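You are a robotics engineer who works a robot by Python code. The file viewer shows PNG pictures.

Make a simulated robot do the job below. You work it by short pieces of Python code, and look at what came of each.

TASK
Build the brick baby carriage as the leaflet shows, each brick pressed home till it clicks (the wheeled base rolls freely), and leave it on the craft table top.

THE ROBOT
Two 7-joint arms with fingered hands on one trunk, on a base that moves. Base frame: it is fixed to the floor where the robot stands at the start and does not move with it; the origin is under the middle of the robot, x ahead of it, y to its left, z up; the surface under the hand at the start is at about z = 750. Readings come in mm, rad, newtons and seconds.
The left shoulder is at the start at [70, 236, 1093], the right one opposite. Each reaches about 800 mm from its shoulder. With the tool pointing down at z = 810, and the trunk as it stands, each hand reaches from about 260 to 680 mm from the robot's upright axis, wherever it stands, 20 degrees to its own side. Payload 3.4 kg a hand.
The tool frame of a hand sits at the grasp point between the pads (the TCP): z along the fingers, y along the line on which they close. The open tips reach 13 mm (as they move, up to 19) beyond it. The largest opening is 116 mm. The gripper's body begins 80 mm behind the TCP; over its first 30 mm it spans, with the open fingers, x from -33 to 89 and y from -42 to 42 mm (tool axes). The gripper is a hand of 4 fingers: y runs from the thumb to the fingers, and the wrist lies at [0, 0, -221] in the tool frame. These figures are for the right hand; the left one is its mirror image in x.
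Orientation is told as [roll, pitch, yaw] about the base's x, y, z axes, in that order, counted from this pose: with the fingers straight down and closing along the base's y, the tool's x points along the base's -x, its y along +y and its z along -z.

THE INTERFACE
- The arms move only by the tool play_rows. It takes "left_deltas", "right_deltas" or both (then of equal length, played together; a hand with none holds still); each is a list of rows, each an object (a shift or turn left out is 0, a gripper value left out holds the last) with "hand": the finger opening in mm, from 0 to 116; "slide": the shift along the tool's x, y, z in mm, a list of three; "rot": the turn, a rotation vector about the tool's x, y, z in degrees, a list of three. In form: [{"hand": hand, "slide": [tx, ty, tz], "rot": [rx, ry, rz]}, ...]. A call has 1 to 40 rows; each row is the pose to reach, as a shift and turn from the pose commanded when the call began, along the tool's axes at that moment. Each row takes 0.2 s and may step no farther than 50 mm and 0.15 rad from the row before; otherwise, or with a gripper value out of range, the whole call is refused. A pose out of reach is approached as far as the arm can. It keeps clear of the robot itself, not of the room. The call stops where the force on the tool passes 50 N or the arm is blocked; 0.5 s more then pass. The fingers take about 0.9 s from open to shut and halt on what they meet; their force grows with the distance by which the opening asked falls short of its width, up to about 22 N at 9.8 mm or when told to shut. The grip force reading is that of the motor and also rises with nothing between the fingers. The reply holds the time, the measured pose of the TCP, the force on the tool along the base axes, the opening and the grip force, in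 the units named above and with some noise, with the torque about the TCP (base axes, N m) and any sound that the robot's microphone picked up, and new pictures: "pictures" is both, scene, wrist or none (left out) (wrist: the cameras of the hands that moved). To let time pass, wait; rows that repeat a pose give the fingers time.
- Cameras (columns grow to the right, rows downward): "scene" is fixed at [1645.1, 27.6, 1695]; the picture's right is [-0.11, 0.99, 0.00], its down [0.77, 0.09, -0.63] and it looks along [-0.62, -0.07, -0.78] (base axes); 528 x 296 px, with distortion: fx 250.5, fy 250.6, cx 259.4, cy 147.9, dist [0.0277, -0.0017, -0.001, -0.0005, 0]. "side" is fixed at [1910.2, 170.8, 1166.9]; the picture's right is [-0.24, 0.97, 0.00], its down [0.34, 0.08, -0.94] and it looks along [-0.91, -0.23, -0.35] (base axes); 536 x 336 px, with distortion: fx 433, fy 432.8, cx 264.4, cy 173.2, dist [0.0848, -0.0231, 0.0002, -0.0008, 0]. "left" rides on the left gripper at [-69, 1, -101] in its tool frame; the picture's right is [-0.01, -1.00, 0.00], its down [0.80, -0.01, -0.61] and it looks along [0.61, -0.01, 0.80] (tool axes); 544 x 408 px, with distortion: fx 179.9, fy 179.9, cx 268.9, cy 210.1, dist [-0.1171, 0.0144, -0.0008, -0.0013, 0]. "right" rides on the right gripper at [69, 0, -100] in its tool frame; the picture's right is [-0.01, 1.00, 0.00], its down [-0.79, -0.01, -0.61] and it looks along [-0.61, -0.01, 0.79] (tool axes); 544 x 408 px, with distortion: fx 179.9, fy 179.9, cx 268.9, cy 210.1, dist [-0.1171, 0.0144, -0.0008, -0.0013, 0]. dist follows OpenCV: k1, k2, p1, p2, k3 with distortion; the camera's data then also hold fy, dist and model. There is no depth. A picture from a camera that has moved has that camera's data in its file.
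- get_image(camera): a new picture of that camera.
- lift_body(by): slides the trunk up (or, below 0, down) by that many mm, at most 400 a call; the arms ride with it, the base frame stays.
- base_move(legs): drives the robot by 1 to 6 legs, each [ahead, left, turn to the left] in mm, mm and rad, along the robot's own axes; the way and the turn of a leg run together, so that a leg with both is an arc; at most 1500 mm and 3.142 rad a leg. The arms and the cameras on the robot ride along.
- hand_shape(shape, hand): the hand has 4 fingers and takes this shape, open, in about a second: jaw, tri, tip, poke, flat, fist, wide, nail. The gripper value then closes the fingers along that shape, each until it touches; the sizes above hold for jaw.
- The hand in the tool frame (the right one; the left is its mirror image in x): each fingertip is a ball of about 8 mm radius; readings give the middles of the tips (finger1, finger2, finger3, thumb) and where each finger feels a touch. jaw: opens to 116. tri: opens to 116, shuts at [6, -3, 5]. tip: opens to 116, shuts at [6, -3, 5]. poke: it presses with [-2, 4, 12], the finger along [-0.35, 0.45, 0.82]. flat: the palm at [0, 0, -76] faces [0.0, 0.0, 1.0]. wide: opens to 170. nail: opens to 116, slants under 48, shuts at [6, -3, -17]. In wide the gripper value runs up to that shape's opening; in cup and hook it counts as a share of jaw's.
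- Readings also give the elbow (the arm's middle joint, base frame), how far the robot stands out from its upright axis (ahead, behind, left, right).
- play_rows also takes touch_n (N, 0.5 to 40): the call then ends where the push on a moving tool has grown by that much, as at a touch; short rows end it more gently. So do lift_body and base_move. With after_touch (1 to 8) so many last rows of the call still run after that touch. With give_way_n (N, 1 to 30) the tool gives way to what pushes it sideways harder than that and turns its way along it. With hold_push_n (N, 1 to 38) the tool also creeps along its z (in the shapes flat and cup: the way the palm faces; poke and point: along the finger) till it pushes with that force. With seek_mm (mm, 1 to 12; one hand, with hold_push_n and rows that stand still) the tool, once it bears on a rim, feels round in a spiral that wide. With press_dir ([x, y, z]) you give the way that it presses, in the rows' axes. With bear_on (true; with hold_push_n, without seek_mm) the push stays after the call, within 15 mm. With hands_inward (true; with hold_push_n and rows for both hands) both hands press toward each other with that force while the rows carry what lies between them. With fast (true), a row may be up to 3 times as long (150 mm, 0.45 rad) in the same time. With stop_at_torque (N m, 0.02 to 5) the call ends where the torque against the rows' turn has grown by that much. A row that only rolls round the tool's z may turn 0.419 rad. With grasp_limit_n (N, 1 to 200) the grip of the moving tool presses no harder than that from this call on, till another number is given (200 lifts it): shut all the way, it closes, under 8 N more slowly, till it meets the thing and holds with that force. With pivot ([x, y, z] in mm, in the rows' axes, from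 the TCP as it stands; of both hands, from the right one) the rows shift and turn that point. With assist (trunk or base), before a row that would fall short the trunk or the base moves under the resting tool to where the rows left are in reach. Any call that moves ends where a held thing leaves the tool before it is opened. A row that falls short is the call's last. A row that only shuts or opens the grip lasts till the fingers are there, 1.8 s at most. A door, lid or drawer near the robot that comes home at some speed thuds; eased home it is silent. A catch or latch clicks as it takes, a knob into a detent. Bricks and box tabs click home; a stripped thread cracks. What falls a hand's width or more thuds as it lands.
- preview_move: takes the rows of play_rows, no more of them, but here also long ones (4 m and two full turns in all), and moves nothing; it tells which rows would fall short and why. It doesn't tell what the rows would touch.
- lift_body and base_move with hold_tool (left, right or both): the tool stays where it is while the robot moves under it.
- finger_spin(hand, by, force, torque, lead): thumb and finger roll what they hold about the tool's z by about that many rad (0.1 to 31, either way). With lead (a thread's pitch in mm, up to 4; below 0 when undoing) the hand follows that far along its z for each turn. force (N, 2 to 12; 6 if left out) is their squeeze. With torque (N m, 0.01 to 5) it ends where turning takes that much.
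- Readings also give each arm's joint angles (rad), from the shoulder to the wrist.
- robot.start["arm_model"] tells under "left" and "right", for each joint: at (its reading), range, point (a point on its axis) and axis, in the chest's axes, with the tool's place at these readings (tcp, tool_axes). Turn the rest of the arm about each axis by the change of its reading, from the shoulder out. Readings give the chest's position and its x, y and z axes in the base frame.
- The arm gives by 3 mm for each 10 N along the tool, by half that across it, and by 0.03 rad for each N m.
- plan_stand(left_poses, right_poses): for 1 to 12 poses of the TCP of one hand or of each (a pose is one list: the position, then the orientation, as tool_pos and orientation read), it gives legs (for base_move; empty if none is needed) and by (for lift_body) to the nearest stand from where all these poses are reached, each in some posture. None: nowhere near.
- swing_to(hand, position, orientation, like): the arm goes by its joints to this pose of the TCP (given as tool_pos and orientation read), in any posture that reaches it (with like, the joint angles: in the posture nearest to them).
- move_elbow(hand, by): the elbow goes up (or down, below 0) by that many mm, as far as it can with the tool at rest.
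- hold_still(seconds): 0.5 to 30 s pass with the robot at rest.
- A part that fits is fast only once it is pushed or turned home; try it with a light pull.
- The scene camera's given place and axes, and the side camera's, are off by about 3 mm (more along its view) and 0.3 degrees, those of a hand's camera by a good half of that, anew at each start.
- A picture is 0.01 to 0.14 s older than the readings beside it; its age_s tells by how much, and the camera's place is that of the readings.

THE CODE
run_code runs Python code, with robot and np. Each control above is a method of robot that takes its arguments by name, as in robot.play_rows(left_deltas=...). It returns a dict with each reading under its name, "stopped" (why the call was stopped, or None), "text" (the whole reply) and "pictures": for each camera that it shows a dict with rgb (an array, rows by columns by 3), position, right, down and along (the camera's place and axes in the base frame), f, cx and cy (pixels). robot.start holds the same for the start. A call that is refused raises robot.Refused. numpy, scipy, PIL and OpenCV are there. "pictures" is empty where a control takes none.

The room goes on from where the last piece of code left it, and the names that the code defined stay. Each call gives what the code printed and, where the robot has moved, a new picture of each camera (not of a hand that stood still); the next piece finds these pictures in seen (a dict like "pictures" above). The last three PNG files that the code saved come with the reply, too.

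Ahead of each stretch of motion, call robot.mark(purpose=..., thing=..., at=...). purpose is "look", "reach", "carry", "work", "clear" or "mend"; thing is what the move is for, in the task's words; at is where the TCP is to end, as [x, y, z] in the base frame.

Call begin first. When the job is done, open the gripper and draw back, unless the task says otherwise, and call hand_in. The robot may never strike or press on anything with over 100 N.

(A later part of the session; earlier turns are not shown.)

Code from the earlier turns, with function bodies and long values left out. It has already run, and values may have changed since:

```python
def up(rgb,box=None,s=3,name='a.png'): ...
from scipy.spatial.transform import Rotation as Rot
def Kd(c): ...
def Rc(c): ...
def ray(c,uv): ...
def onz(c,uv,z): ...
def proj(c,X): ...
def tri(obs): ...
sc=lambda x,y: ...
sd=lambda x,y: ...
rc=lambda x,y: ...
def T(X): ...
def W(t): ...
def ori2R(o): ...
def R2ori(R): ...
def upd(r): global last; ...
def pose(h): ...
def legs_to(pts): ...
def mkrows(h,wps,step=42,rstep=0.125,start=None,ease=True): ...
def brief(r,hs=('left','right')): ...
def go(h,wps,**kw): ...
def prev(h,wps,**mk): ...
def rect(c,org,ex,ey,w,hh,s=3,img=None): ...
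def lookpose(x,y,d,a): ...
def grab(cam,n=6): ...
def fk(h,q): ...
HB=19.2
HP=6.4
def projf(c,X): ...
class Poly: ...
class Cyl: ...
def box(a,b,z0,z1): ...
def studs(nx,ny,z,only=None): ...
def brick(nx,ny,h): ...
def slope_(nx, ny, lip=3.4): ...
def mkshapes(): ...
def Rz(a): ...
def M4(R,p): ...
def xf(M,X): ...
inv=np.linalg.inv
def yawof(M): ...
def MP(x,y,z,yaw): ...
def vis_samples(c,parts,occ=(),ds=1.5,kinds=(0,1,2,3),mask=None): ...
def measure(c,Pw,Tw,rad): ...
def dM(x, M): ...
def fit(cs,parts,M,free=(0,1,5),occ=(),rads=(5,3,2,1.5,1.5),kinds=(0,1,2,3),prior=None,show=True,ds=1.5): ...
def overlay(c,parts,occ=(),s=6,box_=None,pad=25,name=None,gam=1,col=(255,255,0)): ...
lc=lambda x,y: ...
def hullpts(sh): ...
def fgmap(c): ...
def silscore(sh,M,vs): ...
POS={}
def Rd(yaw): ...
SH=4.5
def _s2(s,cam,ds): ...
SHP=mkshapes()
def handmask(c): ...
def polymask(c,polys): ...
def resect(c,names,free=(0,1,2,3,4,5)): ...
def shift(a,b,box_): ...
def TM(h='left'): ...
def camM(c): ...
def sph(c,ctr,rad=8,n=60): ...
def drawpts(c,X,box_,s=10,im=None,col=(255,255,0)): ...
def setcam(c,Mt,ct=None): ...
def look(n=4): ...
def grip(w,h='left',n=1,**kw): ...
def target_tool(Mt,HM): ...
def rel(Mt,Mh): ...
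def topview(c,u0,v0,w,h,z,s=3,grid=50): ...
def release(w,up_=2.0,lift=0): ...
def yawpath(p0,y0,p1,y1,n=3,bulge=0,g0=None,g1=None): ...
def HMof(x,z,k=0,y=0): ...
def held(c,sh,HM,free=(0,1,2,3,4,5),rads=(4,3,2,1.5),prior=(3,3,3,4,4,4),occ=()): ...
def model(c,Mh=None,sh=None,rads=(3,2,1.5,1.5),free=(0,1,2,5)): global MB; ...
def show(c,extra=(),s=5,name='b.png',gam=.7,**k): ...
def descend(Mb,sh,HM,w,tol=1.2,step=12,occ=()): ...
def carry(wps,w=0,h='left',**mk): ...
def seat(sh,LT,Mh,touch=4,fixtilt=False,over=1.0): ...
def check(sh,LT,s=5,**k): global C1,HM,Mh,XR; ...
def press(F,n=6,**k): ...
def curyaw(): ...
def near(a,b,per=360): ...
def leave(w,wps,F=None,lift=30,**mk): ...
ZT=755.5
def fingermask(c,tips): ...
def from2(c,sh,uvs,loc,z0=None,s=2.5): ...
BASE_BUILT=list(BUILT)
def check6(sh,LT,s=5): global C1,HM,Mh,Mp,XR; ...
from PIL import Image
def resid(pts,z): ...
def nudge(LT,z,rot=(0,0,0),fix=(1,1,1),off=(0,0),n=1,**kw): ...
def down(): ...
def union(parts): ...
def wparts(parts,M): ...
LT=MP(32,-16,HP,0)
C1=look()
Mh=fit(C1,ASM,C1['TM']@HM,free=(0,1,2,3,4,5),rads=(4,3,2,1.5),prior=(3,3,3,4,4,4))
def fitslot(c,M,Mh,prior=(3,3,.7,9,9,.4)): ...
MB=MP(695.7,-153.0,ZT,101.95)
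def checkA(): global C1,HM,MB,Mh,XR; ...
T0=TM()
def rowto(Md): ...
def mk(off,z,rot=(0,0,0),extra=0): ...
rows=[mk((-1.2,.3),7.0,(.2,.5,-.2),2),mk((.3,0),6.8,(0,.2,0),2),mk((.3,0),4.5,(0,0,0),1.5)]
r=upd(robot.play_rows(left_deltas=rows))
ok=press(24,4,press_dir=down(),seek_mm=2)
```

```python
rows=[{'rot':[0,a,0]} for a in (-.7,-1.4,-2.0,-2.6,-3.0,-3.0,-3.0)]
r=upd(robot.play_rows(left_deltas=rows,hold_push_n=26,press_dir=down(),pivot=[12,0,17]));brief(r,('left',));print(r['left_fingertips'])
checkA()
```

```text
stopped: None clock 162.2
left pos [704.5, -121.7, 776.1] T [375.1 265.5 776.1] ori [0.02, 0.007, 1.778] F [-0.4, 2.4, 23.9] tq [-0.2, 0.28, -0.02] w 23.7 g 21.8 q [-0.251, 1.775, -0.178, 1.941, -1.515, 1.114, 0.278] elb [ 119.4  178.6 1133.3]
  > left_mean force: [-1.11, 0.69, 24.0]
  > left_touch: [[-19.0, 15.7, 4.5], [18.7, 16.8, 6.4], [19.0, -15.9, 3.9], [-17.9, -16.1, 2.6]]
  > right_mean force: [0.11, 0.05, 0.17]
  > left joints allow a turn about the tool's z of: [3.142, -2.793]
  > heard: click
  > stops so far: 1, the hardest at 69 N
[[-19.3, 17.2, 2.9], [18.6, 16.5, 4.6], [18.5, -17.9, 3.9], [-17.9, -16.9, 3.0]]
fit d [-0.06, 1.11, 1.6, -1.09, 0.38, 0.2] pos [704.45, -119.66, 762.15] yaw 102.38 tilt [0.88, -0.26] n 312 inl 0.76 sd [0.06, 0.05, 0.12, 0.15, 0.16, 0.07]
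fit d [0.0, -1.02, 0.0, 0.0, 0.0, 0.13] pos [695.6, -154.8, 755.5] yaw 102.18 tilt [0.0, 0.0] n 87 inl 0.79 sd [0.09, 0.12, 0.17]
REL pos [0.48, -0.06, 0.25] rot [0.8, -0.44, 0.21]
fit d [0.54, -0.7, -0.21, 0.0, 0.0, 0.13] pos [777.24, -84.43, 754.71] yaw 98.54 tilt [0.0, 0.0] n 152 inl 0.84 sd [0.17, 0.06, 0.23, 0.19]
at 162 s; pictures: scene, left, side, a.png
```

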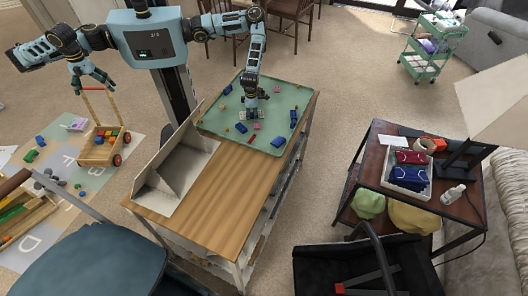

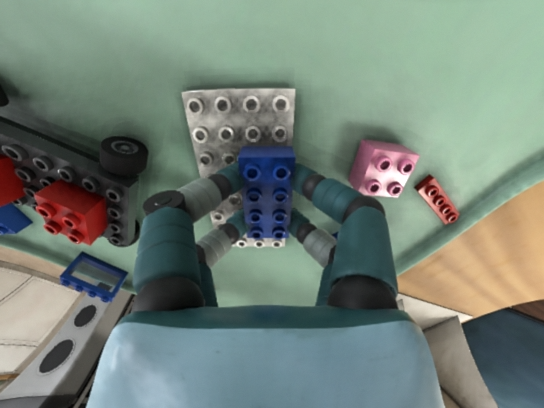

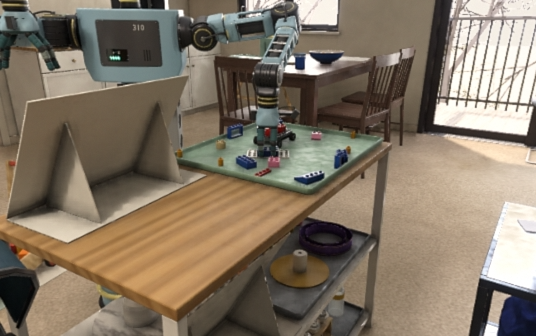

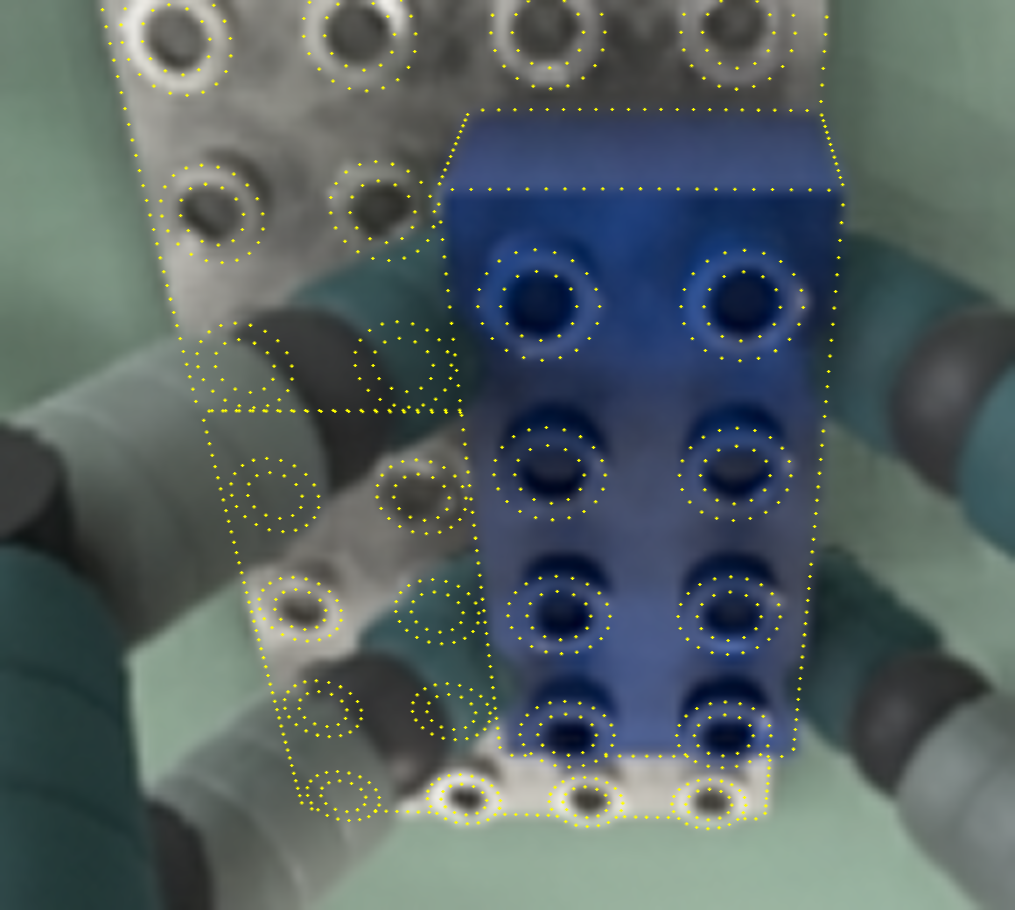

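```python
ASM=[('b42',np.eye(4)),('p44',MP(32,16,-HP,0)),('p44',MP(-32,16,-HP,0))]
Mh=fit(C1,ASM,Mh,free=(0,1,2,3,4,5),rads=(2,1.5,1.5));HM=inv(C1['TM'])@Mh;print(np.round(HM,3))
Mq=fit(C1,BASE_BUILT,POS['base_n'],free=(0,1,2,5),rads=(4,3,2,1.5))
for s in SHP['base']: 
    if type(s).__name__!='Cyl' or s.__dict__.get('r',0)>6: print(type(s).__name__,{k:(np.round(v,1).tolist() if isinstance(v,np.ndarray) else v) for k,v in s.__dict__.items() if k in('V','v','c','r','h','z0','z1')})
overlay(C1,wparts(BASE_BUILT,Mq),s=6,box_=(0,90,170,270),name='b.png',gam=.55)
for k,v in POS.items(): print(k,np.round(v[:3,3],1),round(yawof(v),1))
```

```text
fit d [0.01, 0.02, 0.11, -0.22, -0.01, 0.02] pos [704.47, -119.65, 762.26] yaw 102.41 tilt [0.87, -0.04] n 357 inl 0.75 sd [0.04, 0.04, 0.09, 0.11, 0.14, 0.06]
[[-1.   0.   0.  -2.1]
 [ 0.   1.   0.  -0.7]
 [-0.   0.  -1.  13.8]
 [ 0.   0.   0.   1. ]]
fit d [0.28, -1.12, -0.89, 0.0, 0.0, -0.13] pos [548.09, -134.55, 788.65] yaw -16.23 tilt [0.0, 0.0] n 293 inl 0.71 sd [0.14, 0.11, 0.1, 0.08]
Poly {'v': [[-63.9, -31.9, -6.4], [-63.9, -31.9, 0.0], [-63.9, 31.9, -6.4], [-63.9, 31.9, 0.0], [63.9, -31.9, -6.4], [63.9, -31.9, 0.0], [63.9, 31.9, -6.4], [63.9, 31.9, 0.0]]}
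blueA [ 408.3 -216.1  754. ] 14.1
win2A [ 392.2 -156.1  754. ] 152.0
redA [391. -81. 754.] -20.0
pinkslope [469.   -1.7 754. ] -1.4
yelA [430.4 116.7 755.5] 0.0
whiteA [491.5 102.5 754. ] 2.0
win4 [ 515.5 -280.9  753. ] -26.1
tan [ 653.1 -286.1  754.4] 32.3
redB [ 814.4 -286.3  754. ] -81.3
yelB [ 771.3 -374.6  754.3] 92.3
yelC [ 809.  -232.8  754. ] -10.7
whiteB [ 696.3 -152.2  755.5] 12.0
blueB [ 792.  -162.6  754. ] 46.6
pink [777.8 -80.2 754. ] 100.0
redplate [838.  -98.6 754. ] 158.9
blueC [708.2  -5.7 754. ] 115.7
blueD [671.8  98.2 755.5] 7.9
win2B [745.6  96.9 755.5] -22.0
yelD [608.5 112.8 755.5] 0.0
slope [859.9  29.7 755.5] -126.2
pink_n [776.7 -83.7 754.9] 98.4
redplate_n [843.1 -96.8 749.9] 158.9
base_n [ 547.8 -133.4  789.5] -16.1
at 162 s; pictures: b.png
```

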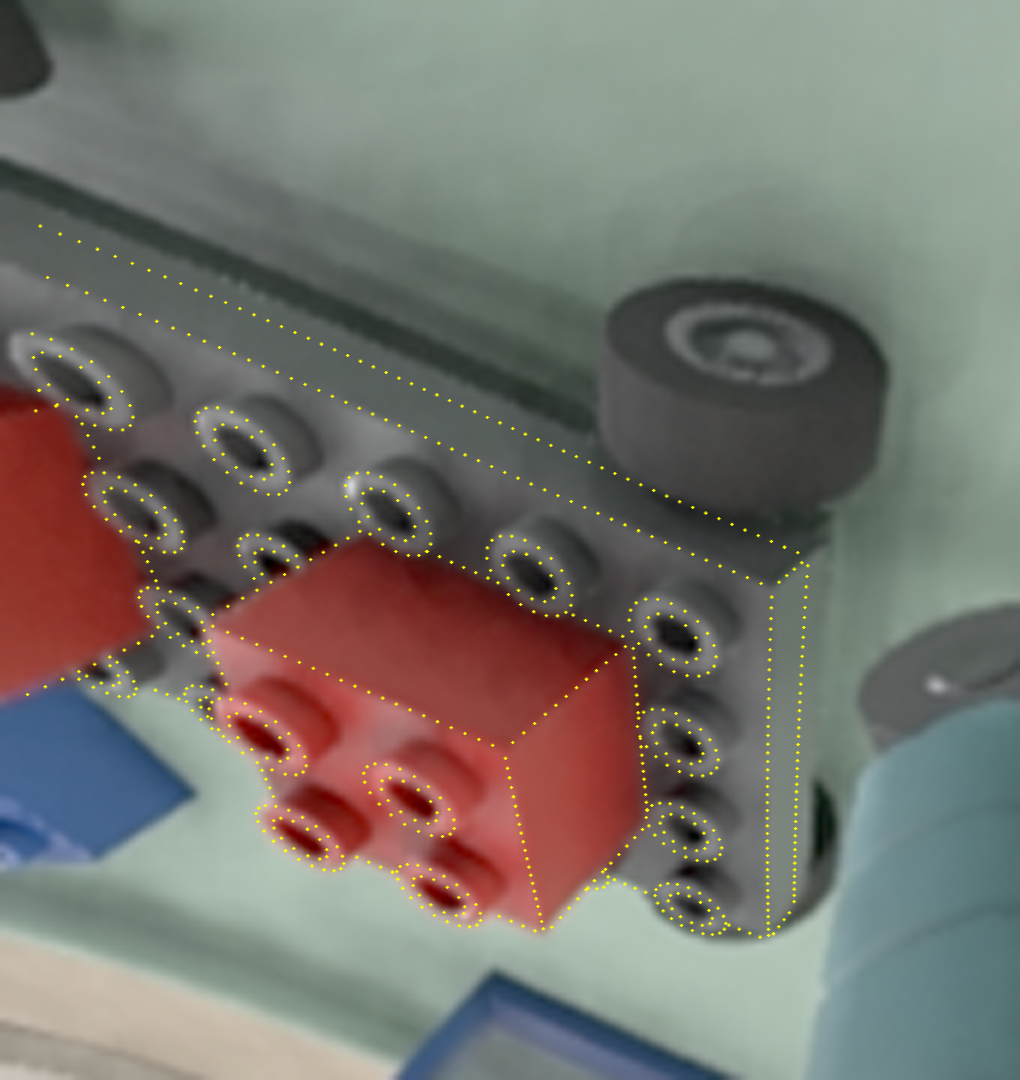

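```python
p0,R0_=pose('left')
d=np.array([16.,28,0])
robot.mark(purpose='carry',thing='white plates with blue brick, clear of the wheel',at=[float(x) for x in p0+d])
def rw(dp,hand=None,R=None):
    row={'slide':[float(x) for x in R0_.T@np.array(dp,float)]}
    if hand is not None: row['hand']=float(hand)
    return row
rows=[rw([0,0,8]),rw(d*.25+[0,0,10]),rw(d*.75+[0,0,10]),rw(d+[0,0,10])]
r=upd(robot.play_rows(left_deltas=rows));brief(r,('left',))
C1=look();Mh=fit(C1,ASM,C1['TM']@HM,free=(0,1,2,3,4,5),rads=(3,2,1.5),prior=(3,3,3,4,4,4))
SUB_M=MP(Mh[0,3],Mh[1,3],ZT+HP,yawof(Mh))
Mb=POS['blueB'].copy();Mb[2,3]=ZT
Mb=fit(C1,'b42',Mb,rads=(6,4,3,2,1.5),occ=wparts(ASM,Mh))
overlay(C1,wparts(ASM,Mh)+[('b42',Mb)],s=4,name='b.png',gam=.8)
```

```text
stopped: None clock 163.7
left pos [720.1, -92.6, 777.3] T [380.8 298.  777.3] ori [0.02, 0.012, 1.779] F [-0.6, 0.1, 4.9] tq [-0.07, -0.01, 0.04] w 23.2 g 22.0 q [-0.48, 1.754, 0.079, 1.812, -1.485, 1.152, 0.188] elb [ 131.3  186.7 1123.8]
  > left_touch: [[-18.7, 15.9, 4.0], [21.7, 20.1, 11.3], -, -]
  > left joints allow a turn about the tool's z of: [3.142, -2.793]
  > heard: pop, pop
  > stops so far: 1, the hardest at 69 N
fit d [-0.35, -0.17, -1.17, 0.17, -0.05, -0.14] pos [719.73, -90.79, 762.28] yaw 102.33 tilt [0.75, 0.07] n 360 inl 0.82 sd [0.04, 0.04, 0.09, 0.1, 0.14, 0.06]
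fit d [3.57, 1.4, 0.0, 0.0, 0.0, 1.67] pos [795.55, -161.22, 755.5] yaw 48.27 tilt [0.0, 0.0] n 37 inl 0.90 sd [0.34, 0.63, 1.51]
at 164 s; pictures: scene, left, side, b.png
```

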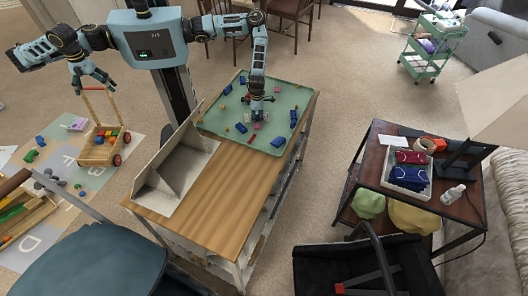

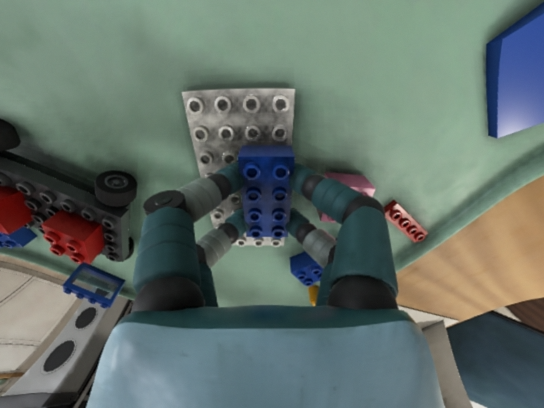

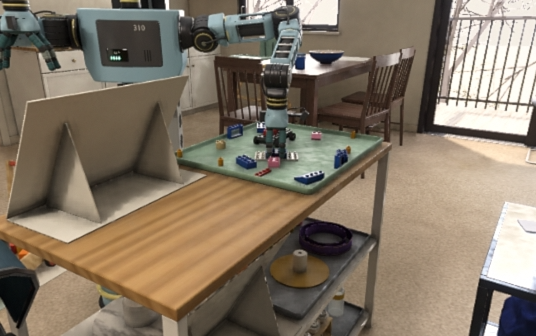

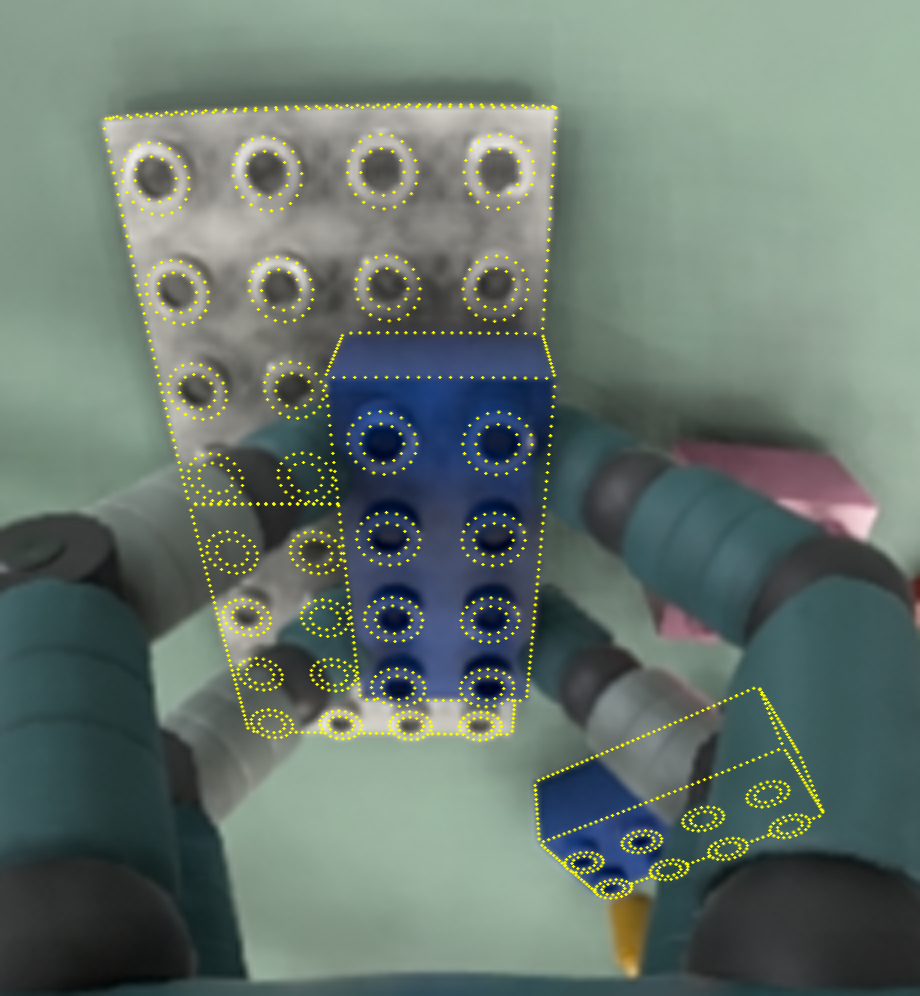

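```python
POS['blueB']=Mb
HMb=HMof(-19,17.5,k=-90)
pt,Rt=target_tool(Mb,HMb);print(pt,yawof(Mb))
robot.mark(purpose='reach',thing='second blue 2x4 brick',at=[float(x) for x in pt])
p0,R0_=pose('left')
wps=[(p0*.6+pt*.4+[0,0,48],Rd(118),62),(pt+[0,0,42],Rt,80)]
prev('left',wps)
r=leave(40,wps,lift=28,step=30)
C1=look();Mb=fit(C1,'b42',Mb,rads=(5,3,2,1.5));Mb=fit(C1,'b42',Mb,free=(0,1,2,5),rads=(2,1.5,1.5))
Ms=fit(C1,ASM,SUB_M,free=(0,1,2,5),rads=(4,3,2,1.5))
overlay(C1,wparts(ASM,Ms)+[('b42',Mb)],s=3,name='b.png',gam=.8)
```

```text
[ 809.7 -173.9  773. ] 48.2726599953264
every row is in reach
left fingertips at the last pose, as now bent (base frame): [[784.0, -173.0, 809.0], [812.0, -198.0, 809.0], [835.0, -173.0, 809.0], [807.0, -148.0, 810.0]]
stopped: None clock 166.3
left pos [809.9, -174.3, 813.3] T [491.7 248.7 813.3] ori [0.0, -0.009, 2.415] F [0.5, -0.3, 0.2] tq [0.0, -0.03, 0.01] w 79.4 g 0.0 q [-0.813, 2.187, 0.398, 1.812, -1.241, 1.014, 1.066] elb [ 231.4  193.  1192.3]
  > left joints allow a turn about the tool's z of: [4.014, -2.094]
  > stops so far: 1, the hardest at 69 N
fit d [-0.85, 0.17, 0.0, 0.0, 0.0, -0.99] pos [794.69, -161.05, 755.5] yaw 47.29 tilt [0.0, 0.0] n 212 inl 0.83 sd [0.05, 0.05, 0.13]
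fit d [0.26, -0.28, -1.33, 0.0, 0.0, -0.11] pos [794.95, -161.33, 754.17] yaw 47.18 tilt [0.0, 0.0] n 212 inl 0.93 sd [0.06, 0.06, 0.2, 0.12]
fit d [0.13, 1.0, 1.12, 0.0, 0.0, 0.05] pos [719.86, -89.79, 763.02] yaw 102.38 tilt [0.0, 0.0] n 321 inl 0.73 sd [0.05, 0.03, 0.17, 0.07]
at 166 s; pictures: scene, left, side, b.png
```

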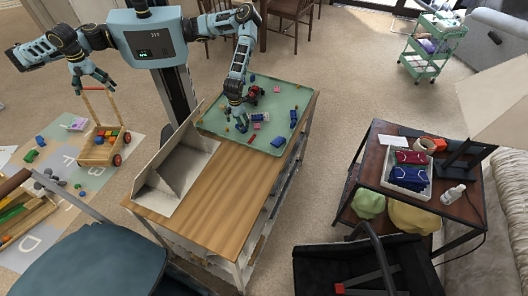

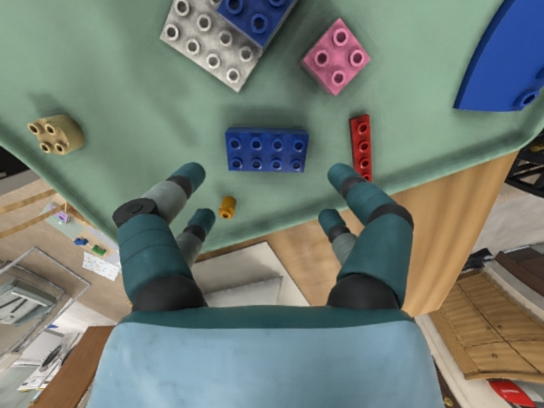

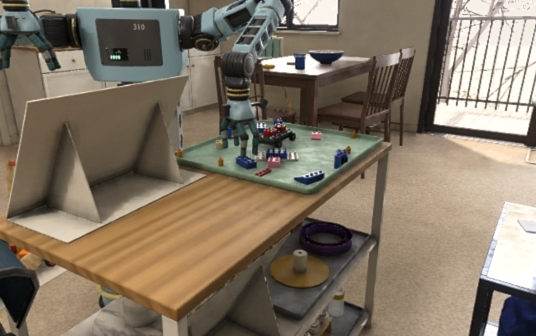

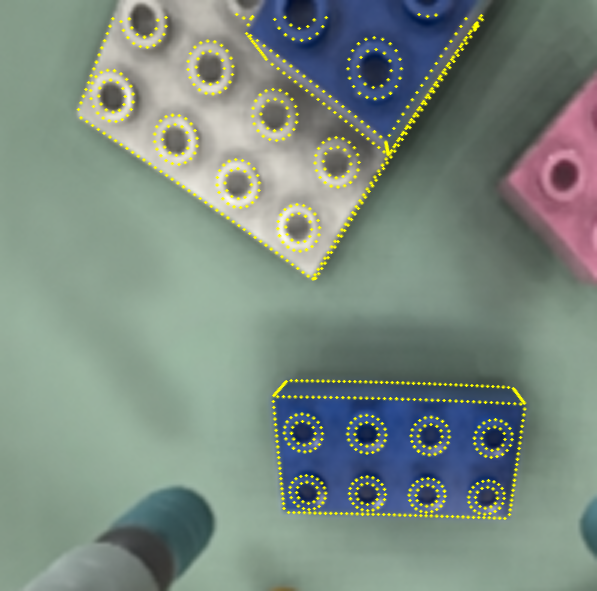

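```python
x=np.clip(C1['rgb'],0,255).astype(np.uint8)
Image.fromarray(x[90:240,200:400]).resize((200*5,150*5),Image.BICUBIC).save('a.png')
print(onz(C1,np.array([226.,213]),ZT+HB+SH),onz(C1,np.array([363.,129]),ZT+HP+SH),onz(C1,np.array([366.,178]),ZT+HP+SH))
SUB_M=MP(Ms[0,3],Ms[1,3],ZT+HP,yawof(Ms))
```

```text
[ 811.7 -227.7  779.2] [831.8 -90.  766.4] [ 875.1 -107.   766.4]
at 166 s; pictures: a.png
```

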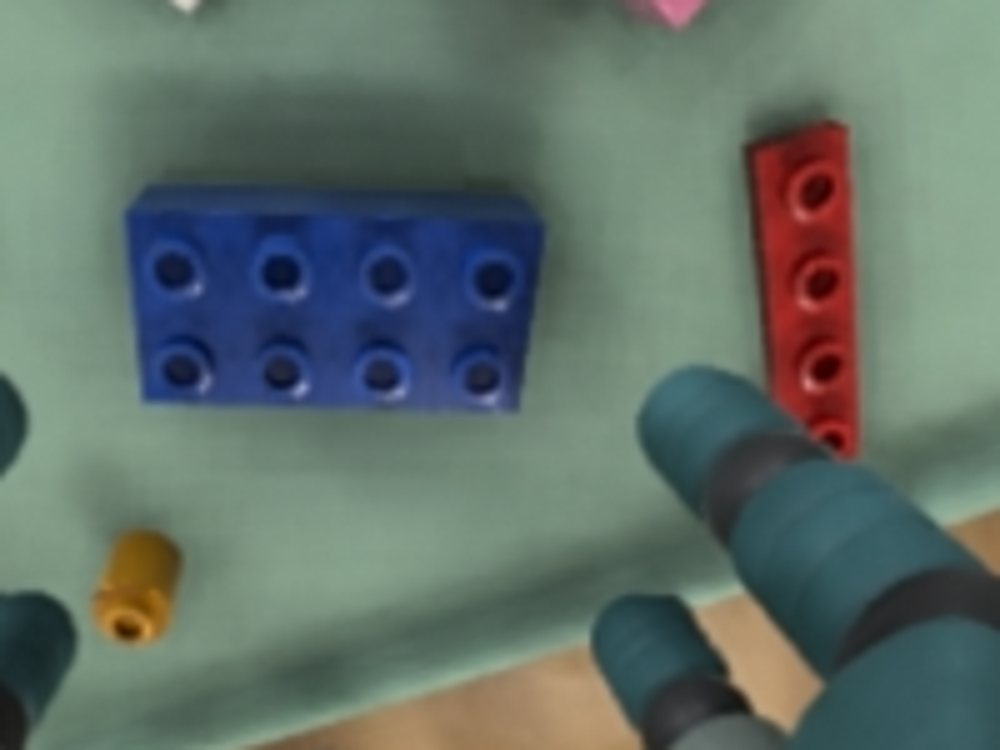

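```python
def px(p,x0,y0,s): return np.array([x0+(p[0]+.5)/s-.5,y0+(p[1]+.5)/s-.5])
a=onz(C1,px((816,190),200,90,5),ZT+HP+SH);b=onz(C1,px((824,370),200,90,5),ZT+HP+SH)
d=(b-a)/np.linalg.norm(b-a);print(np.linalg.norm(b-a))
Mr=MP(*(a+d*24)[:2],ZT,np.degrees(np.arctan2(d[1],d[0])));Mr=fit(C1,'p41',Mr,rads=(2,1.5,1.5));POS['redplate']=Mr
a=onz(C1,px((128,627),200,90,5),ZT+HB+SH);My=fit(C1,'r1',MP(a[0],a[1],ZT,0),free=(0,1),rads=(2,1.5,1.5));POS['yelC']=My
Mq=fit(C1,'b22',POS['pink_n'],free=(0,1,2,5),rads=(3,2,1.5,1.5));POS['pink']=Mq
pt,Rt=target_tool(Mb,HMb);Tt=M4(Rt,pt)
print('yelC in tool',np.round(xf(inv(Tt),My[:3,3]),1),'red ends',np.round(xf(inv(Tt)@Mr,np.array([[32,8,0],[32,-8,0],[-32,8,0],[-32,-8,0.]])),1))
print('idle tips T',T(xf(Tt,np.array([19,48,5.]))),T(xf(Tt,np.array([19,-48,5.]))))
overlay(C1,[('b42',Mb),('p41',Mr),('r1',My),('b22',Mq)],s=4,name='b.png',gam=.8)
```

```text
32.297974745565526
fit d [0.48, 0.13, 0.0, 0.0, 0.0, 0.48] pos [853.28, -98.82, 755.5] yaw -22.38 tilt [0.0, 0.0] n 138 inl 0.76 sd [0.09, 0.07, 0.21]
fit d [0.11, -0.86, 0.0, 0.0, 0.0, 0.0] pos [812.94, -231.06, 755.5] yaw 0.00 tilt [0.0, 0.0] n 71 inl 0.44 sd [0.13, 0.16]
fit d [-0.14, -0.14, -0.35, 0.0, 0.0, 0.02] pos [776.55, -83.87, 754.58] yaw 98.42 tilt [0.0, 0.0] n 171 inl 0.76 sd [0.05, 0.09, 0.27, 0.18]
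yelC in tool [41.6 38.9 16.2] red ends [[   8.5 -104.2   16.2]
 [  14.1  -89.2   16.2]
 [ -51.5  -81.8   16.2]
 [ -45.9  -66.8   16.2]]
idle tips T [488.1 196.8 766.7] [527.9 284.2 766.7]
at 166 s; pictures: b.png
```

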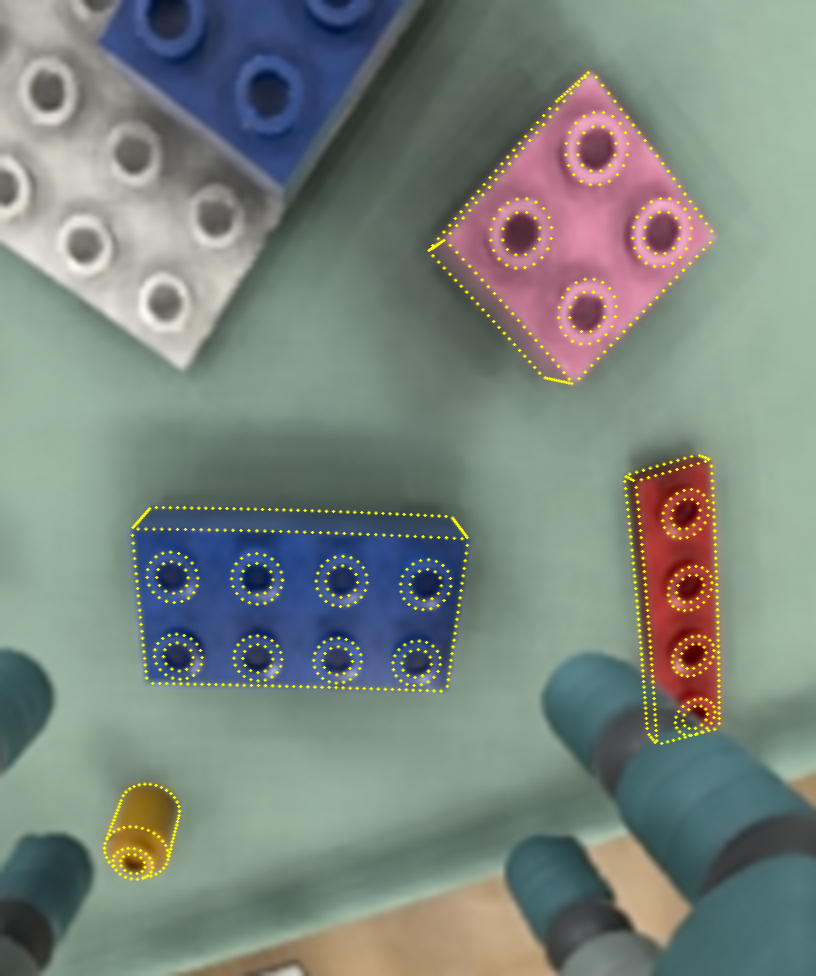

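```python
c,Mb2,H=descend(Mb,'b42',HMb,78)
overlay(c,[('b42',Mb2)],s=4,name='b.png',gam=.8,pad=60)
```

```text
stopped: None clock 167.9
left pos [809.0, -174.3, 771.2] T [490.8 248.4 771.2] ori [-0.002, 0.005, 2.391] F [0.1, 0.3, 0.1] tq [0.01, 0.01, 0.01] w 77.9 g 0.0 q [-0.934, 2.208, 0.394, 1.78, -1.272, 0.894, 1.051] elb [ 244.5  202.6 1178.3]
  > left joints allow a turn about the tool's z of: [4.014, -2.094]
  > stops so far: 1, the hardest at 69 N
fit d [0.83, -0.63, 0.0, 0.0, 0.0, 0.1] pos [795.78, -161.95, 754.17] yaw 47.28 tilt [0.0, 0.0] n 197 inl 0.74 sd [0.05, 0.05, 0.11]
fit d [-0.27, 0.26, 0.88, 0.0, 0.0, -0.1] pos [795.51, -161.7, 755.05] yaw 47.18 tilt [0.0, 0.0] n 197 inl 0.91 sd [0.05, 0.05, 0.12, 0.1]
  before closing: in tool [-18.54, 0.02, 16.06] want [-19.    0.   17.5]
at 168 s; pictures: scene, left, side, b.png
```

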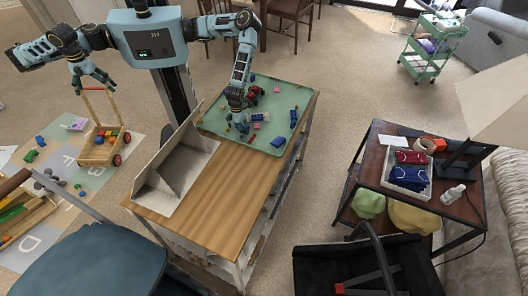

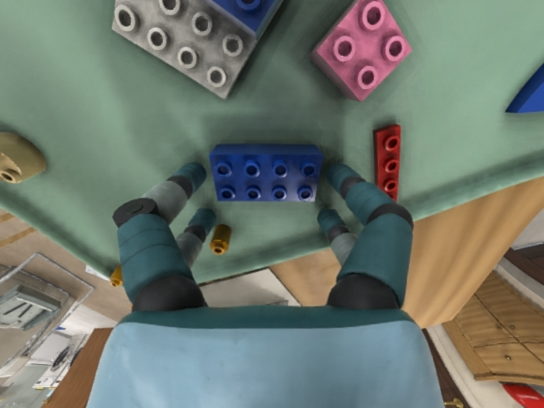

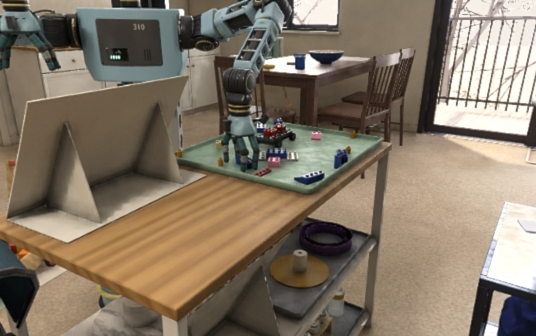

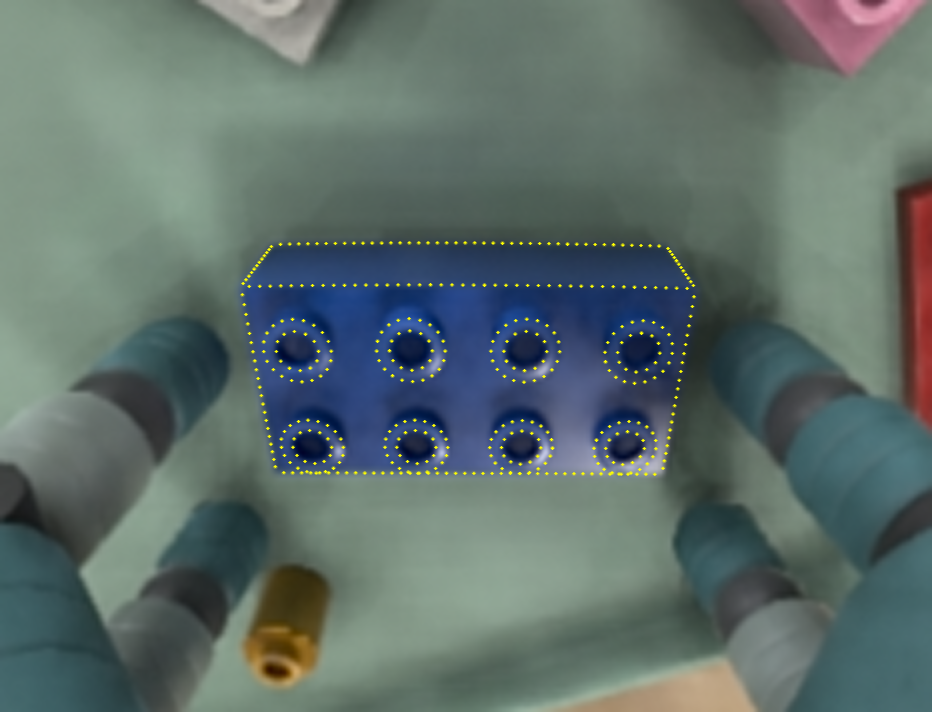

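```python
r=upd(robot.play_rows(left_deltas=[{'slide':[0,0,-1.2],'hand':70},{'slide':[0,0,-1.2],'hand':46},{'slide':[0,0,-1.2],'hand':46}]));brief(r,('left',));print(r['left_fingertips'])
C1=look();Mh,HM=held(C1,'b42',HMb)
overlay(C1,[('b42',Mh)],s=4,name='b.png',gam=.8,pad=60)
```

```text
stopped: None clock 169.5
left pos [808.7, -173.1, 771.7] T [490.2 249.4 771.7] ori [-0.002, 0.005, 2.391] F [0.6, 0.0, 0.0] tq [0.03, 0.0, 0.0] w 49.0 g 5.0 q [-0.929, 2.206, 0.393, 1.782, -1.271, 0.895, 1.049] elb [ 244.5  202.6 1178.3]
  > left_mean force: [-0.15, -0.32, 0.0]
  > left_touch: [[-18.7, 32.0, 4.4], -, -, [-18.9, -30.7, 4.4]]
  > right_mean force: [0.29, -0.09, -0.04]
  > left joints allow a turn about the tool's z of: [4.014, -2.094]
  > stops so far: 1, the hardest at 69 N
[[-18.6, 38.5, 5.1], [19.8, 19.5, 1.7], [19.1, -19.1, 2.0], [-18.3, -36.5, 4.3]]
fit d [-0.13, -0.02, 0.96, 0.23, 0.47, 0.45] pos [794.77, -160.19, 755.06] yaw 47.45 tilt [0.18, -0.12] n 164 inl 0.91 sd [0.07, 0.09, 0.14, 0.26, 0.25, 0.15]
  in tool [-19.08, 0.1, 16.54] drot [-0.15, -0.5, -0.45]
at 169 s; pictures: scene, left, side, b.png
```

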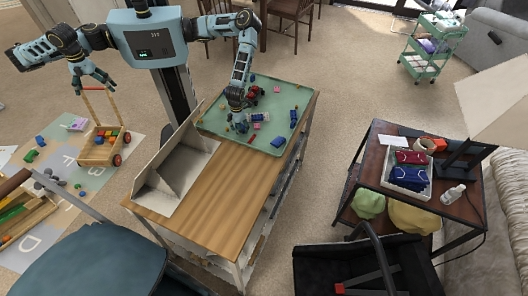

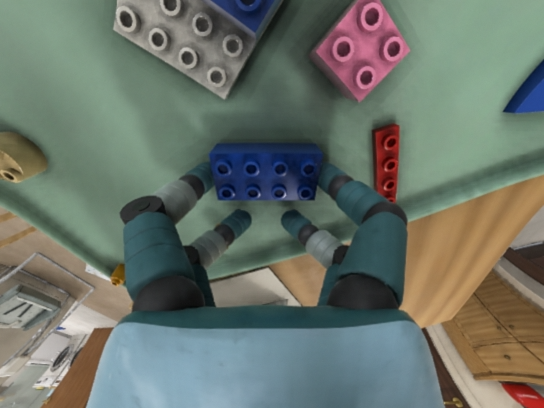

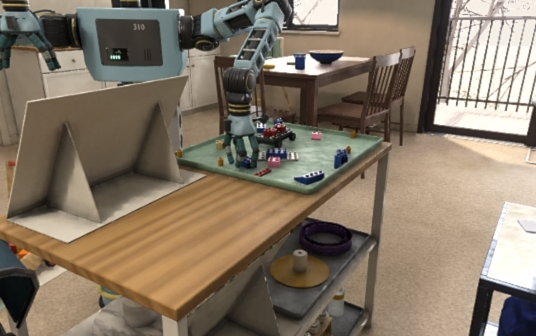

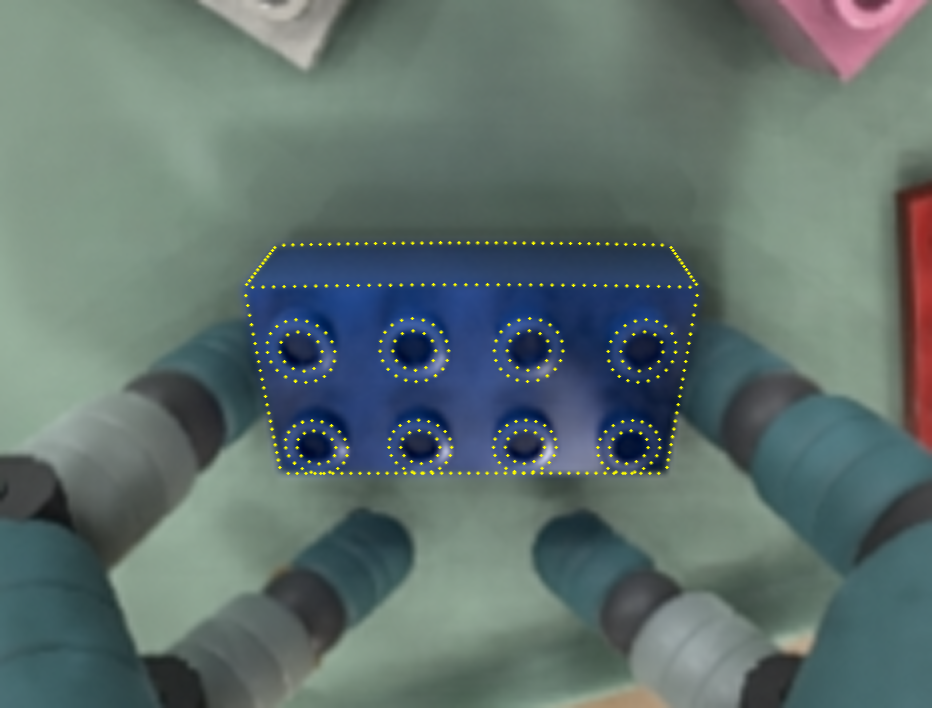

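```python
MB=SUB_M.copy();BUILT=list(ASM);LT=MP(0,32,0,180)
Md=MB@MP(0,4,0,0)@LT
pt,Rt=target_tool(Md,HM);p0,R0_=pose('left');print(pt)
y0=137.;y1=12.4
robot.mark(purpose='carry',thing='second blue 2x4 brick',at=[float(x) for x in pt])
wps=[(p0+[0,0,12],R0_),(p0+[-3,2,42],Rd(132))]+[(w[0],w[1]) for w in yawpath(p0+[-3,2,42],132,pt+[0,0,40],18,n=3,bulge=12)]+[(pt+[0,0,28],Rt),(pt+[0,0,10],Rt)]
prev('left',wps)
r=carry(wps,w=0,step=26,rstep=.14);print(r['left_fingertips'])
XR=check('b42',LT,s=4)
```

```text
[ 666.2 -101.5  778.6]
every row is in reach
left fingertips at the last pose, as now bent (base frame): [[677.0, -60.0, 784.0], [643.0, -86.0, 788.0], [651.0, -124.0, 788.0], [692.0, -134.0, 786.0]]
stopped: None clock 174.7
left pos [667.7, -102.1, 788.9] T [334.  272.6 788.9] ori [-0.003, 0.009, 0.208] F [0.7, -0.3, -0.2] tq [0.0, 0.02, 0.02] w 43.8 g 22.3 q [-0.593, 1.141, 0.565, 2.016, -1.916, 1.665, -1.461] elb [ 67.  124.7 996.2]
  > left_touch: [[-18.8, 32.4, 4.6], -, -, [-18.9, -29.8, 4.5]]
  > left joints allow a turn about the tool's z of: [1.571, -4.538]
  > stops so far: 1, the hardest at 69 N
[[-18.6, 38.5, 5.1], [19.2, 5.9, -1.6], [18.6, -5.0, -2.0], [-19.7, -35.5, 3.9]]
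fit d [0.37, 1.05, 0.34, 0.13, -0.37, -0.55] pos [686.58, -97.1, 772.52] yaw -78.18 tilt [-0.36, -0.1] n 175 inl 0.80 sd [0.1, 0.09, 0.14, 0.29, 0.25, 0.16]
  in tool [-19.65, 1.04, 16.2] drot [-0.06, -0.39, 0.55]
fit d [0.36, 0.26, -0.5, 0.0, 0.0, 0.29] pos [720.22, -89.52, 761.4] yaw 102.67 tilt [0.0, 0.0] n 562 inl 0.88 sd [0.02, 0.03, 0.07, 0.03]
REL pos [0.01, -2.48, 11.13] rot [0.37, 0.03, -0.85]
at 175 s; pictures: scene, left, side, b.png
```

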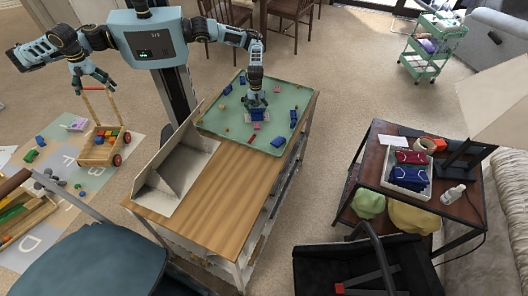

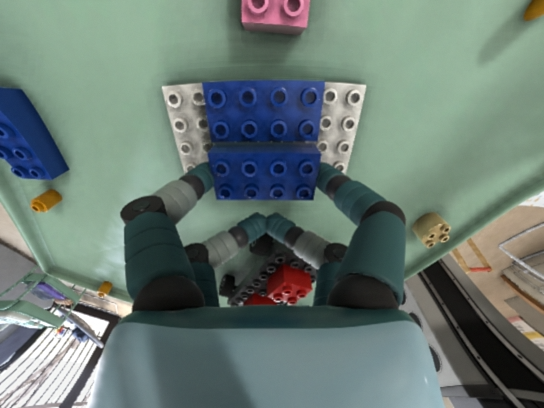

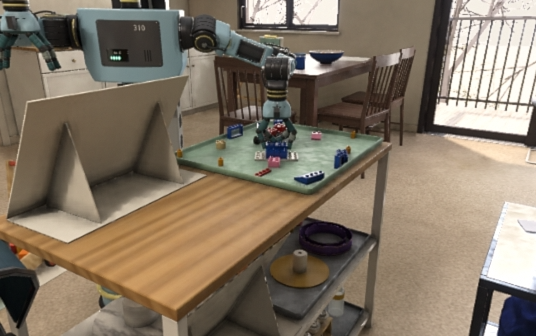

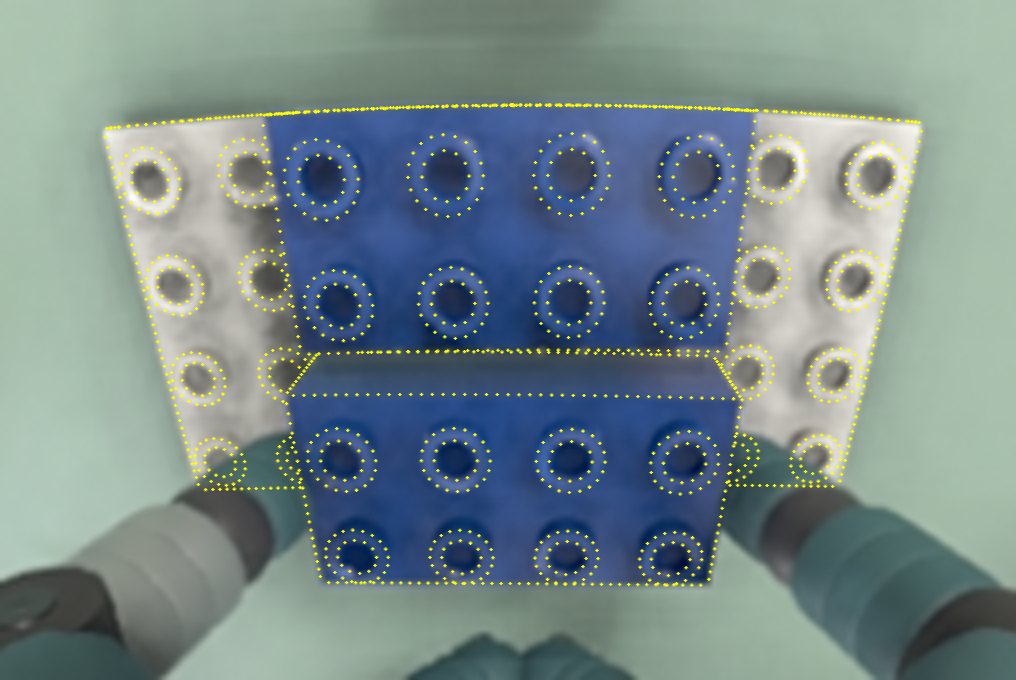

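```python
nudge(LT,4.8,fix=(0,0,1),off=(0,-.3),n=3)
XR=check('b42',LT,s=4)
```

```text
nudge [-2.3 -0.2  6.3] [ 0.  -0.  -0.8]
stopped: None clock 175.9
left pos [669.4, -101.0, 784.0] T [335.3 274.1 784. ] ori [-0.006, 0.011, 0.224] F [-0.4, -0.4, 0.1] tq [-0.01, 0.01, -0.02] w 43.8 g 22.0 q [-0.585, 1.152, 0.538, 2.002, -1.916, 1.646, -1.443] elb [ 69.1 124.9 995.9]
  > left_touch: [[-19.7, 32.4, 5.0], -, -, [-18.5, -29.9, 3.6]]
  > left joints allow a turn about the tool's z of: [1.571, -4.538]
  > stops so far: 1, the hardest at 69 N
fit d [-0.33, -0.15, -0.28, -0.35, 0.37, 0.3] pos [687.85, -95.9, 767.3] yaw -76.95 tilt [0.08, 0.43] n 157 inl 0.79 sd [0.15, 0.1, 0.17, 0.33, 0.28, 0.18]
  in tool [-19.3, 0.97, 16.48] drot [0.26, 0.43, -0.3]
fit d [0.01, 0.54, 0.55, 0.0, 0.0, 0.02] pos [720.23, -88.99, 761.95] yaw 102.69 tilt [0.0, 0.0] n 534 inl 0.71 sd [0.02, 0.03, 0.07, 0.03]
REL pos [-0.36, -1.11, 5.36] rot [-0.18, -0.4, 0.36]
at 176 s; pictures: scene, left, side, b.png
```

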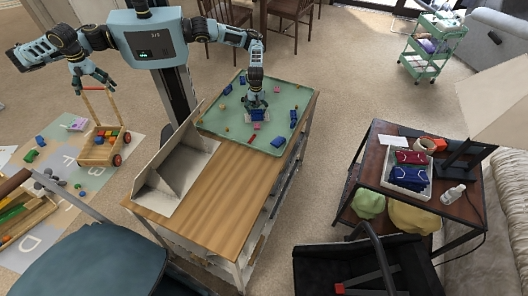

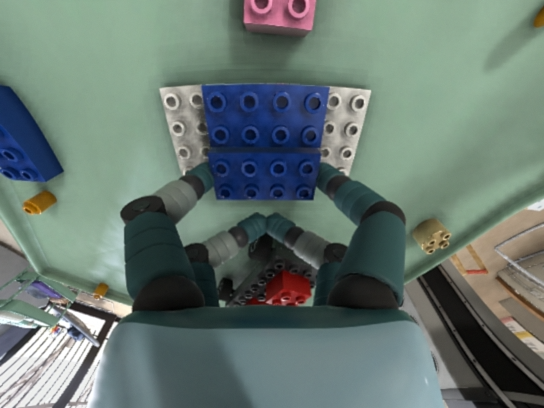

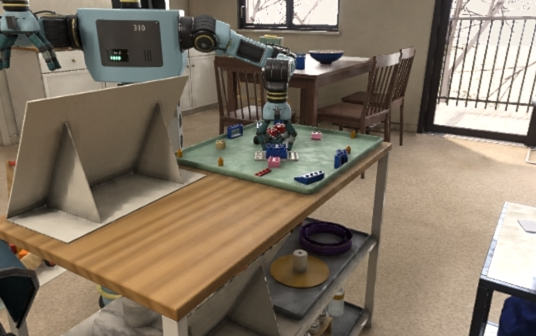

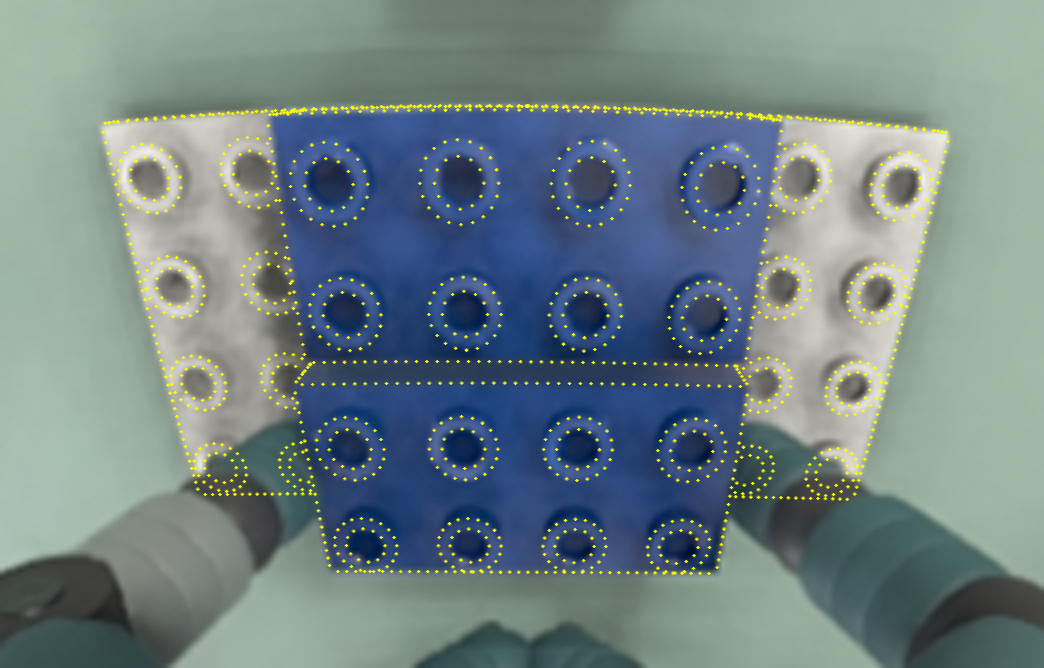

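```python
Mt=MB@LT;T0=TM()
rows=[mk((0,.1),5.0,(-.18,-.4,.1)),mk((0,.1),3.0,(-.18,-.4,.1))]
print(np.round([x['slide']+x['rot'] for x in rows],2))
r=upd(robot.play_rows(left_deltas=rows));brief(r,('left',))
XR=check('b42',LT,s=4)
```

```text
[[-1.2 -0.3  0.3 -0.   0.   0.3]
 [-1.2 -0.3  2.3 -0.   0.   0.3]]
stopped: None clock 176.9
left pos [669.7, -101.5, 782.9] T [335.7 273.8 782.9] ori [-0.005, 0.013, 0.223] F [0.3, 1.3, 0.8] tq [-0.01, 0.0, 0.02] w 43.8 g 22.0 q [-0.579, 1.157, 0.525, 1.995, -1.916, 1.635, -1.443] elb [  67.6  129.8 1000.7]
  > left_touch: [[-18.8, 33.1, 4.9], -, -, [-18.6, -29.7, 3.7]]
  > left joints allow a turn about the tool's z of: [1.571, -4.538]
  > stops so far: 1, the hardest at 69 N
fit d [-0.1, -0.02, -0.1, 0.34, -0.41, 0.09] pos [688.02, -96.43, 766.07] yaw -76.92 tilt [-0.21, 0.06] n 175 inl 0.86 sd [0.12, 0.1, 0.16, 0.33, 0.24, 0.17]
  in tool [-19.2, 0.98, 16.58] drot [-0.24, -0.48, -0.09]
fit d [-0.44, -0.85, 0.87, 0.0, 0.0, 0.45] pos [719.78, -89.83, 762.82] yaw 103.13 tilt [0.0, 0.0] n 535 inl 0.74 sd [0.02, 0.03, 0.07, 0.03]
REL pos [-0.8, -0.43, 3.25] rot [0.19, -0.11, -0.05]
at 177 s; pictures: scene, side, b.png
```

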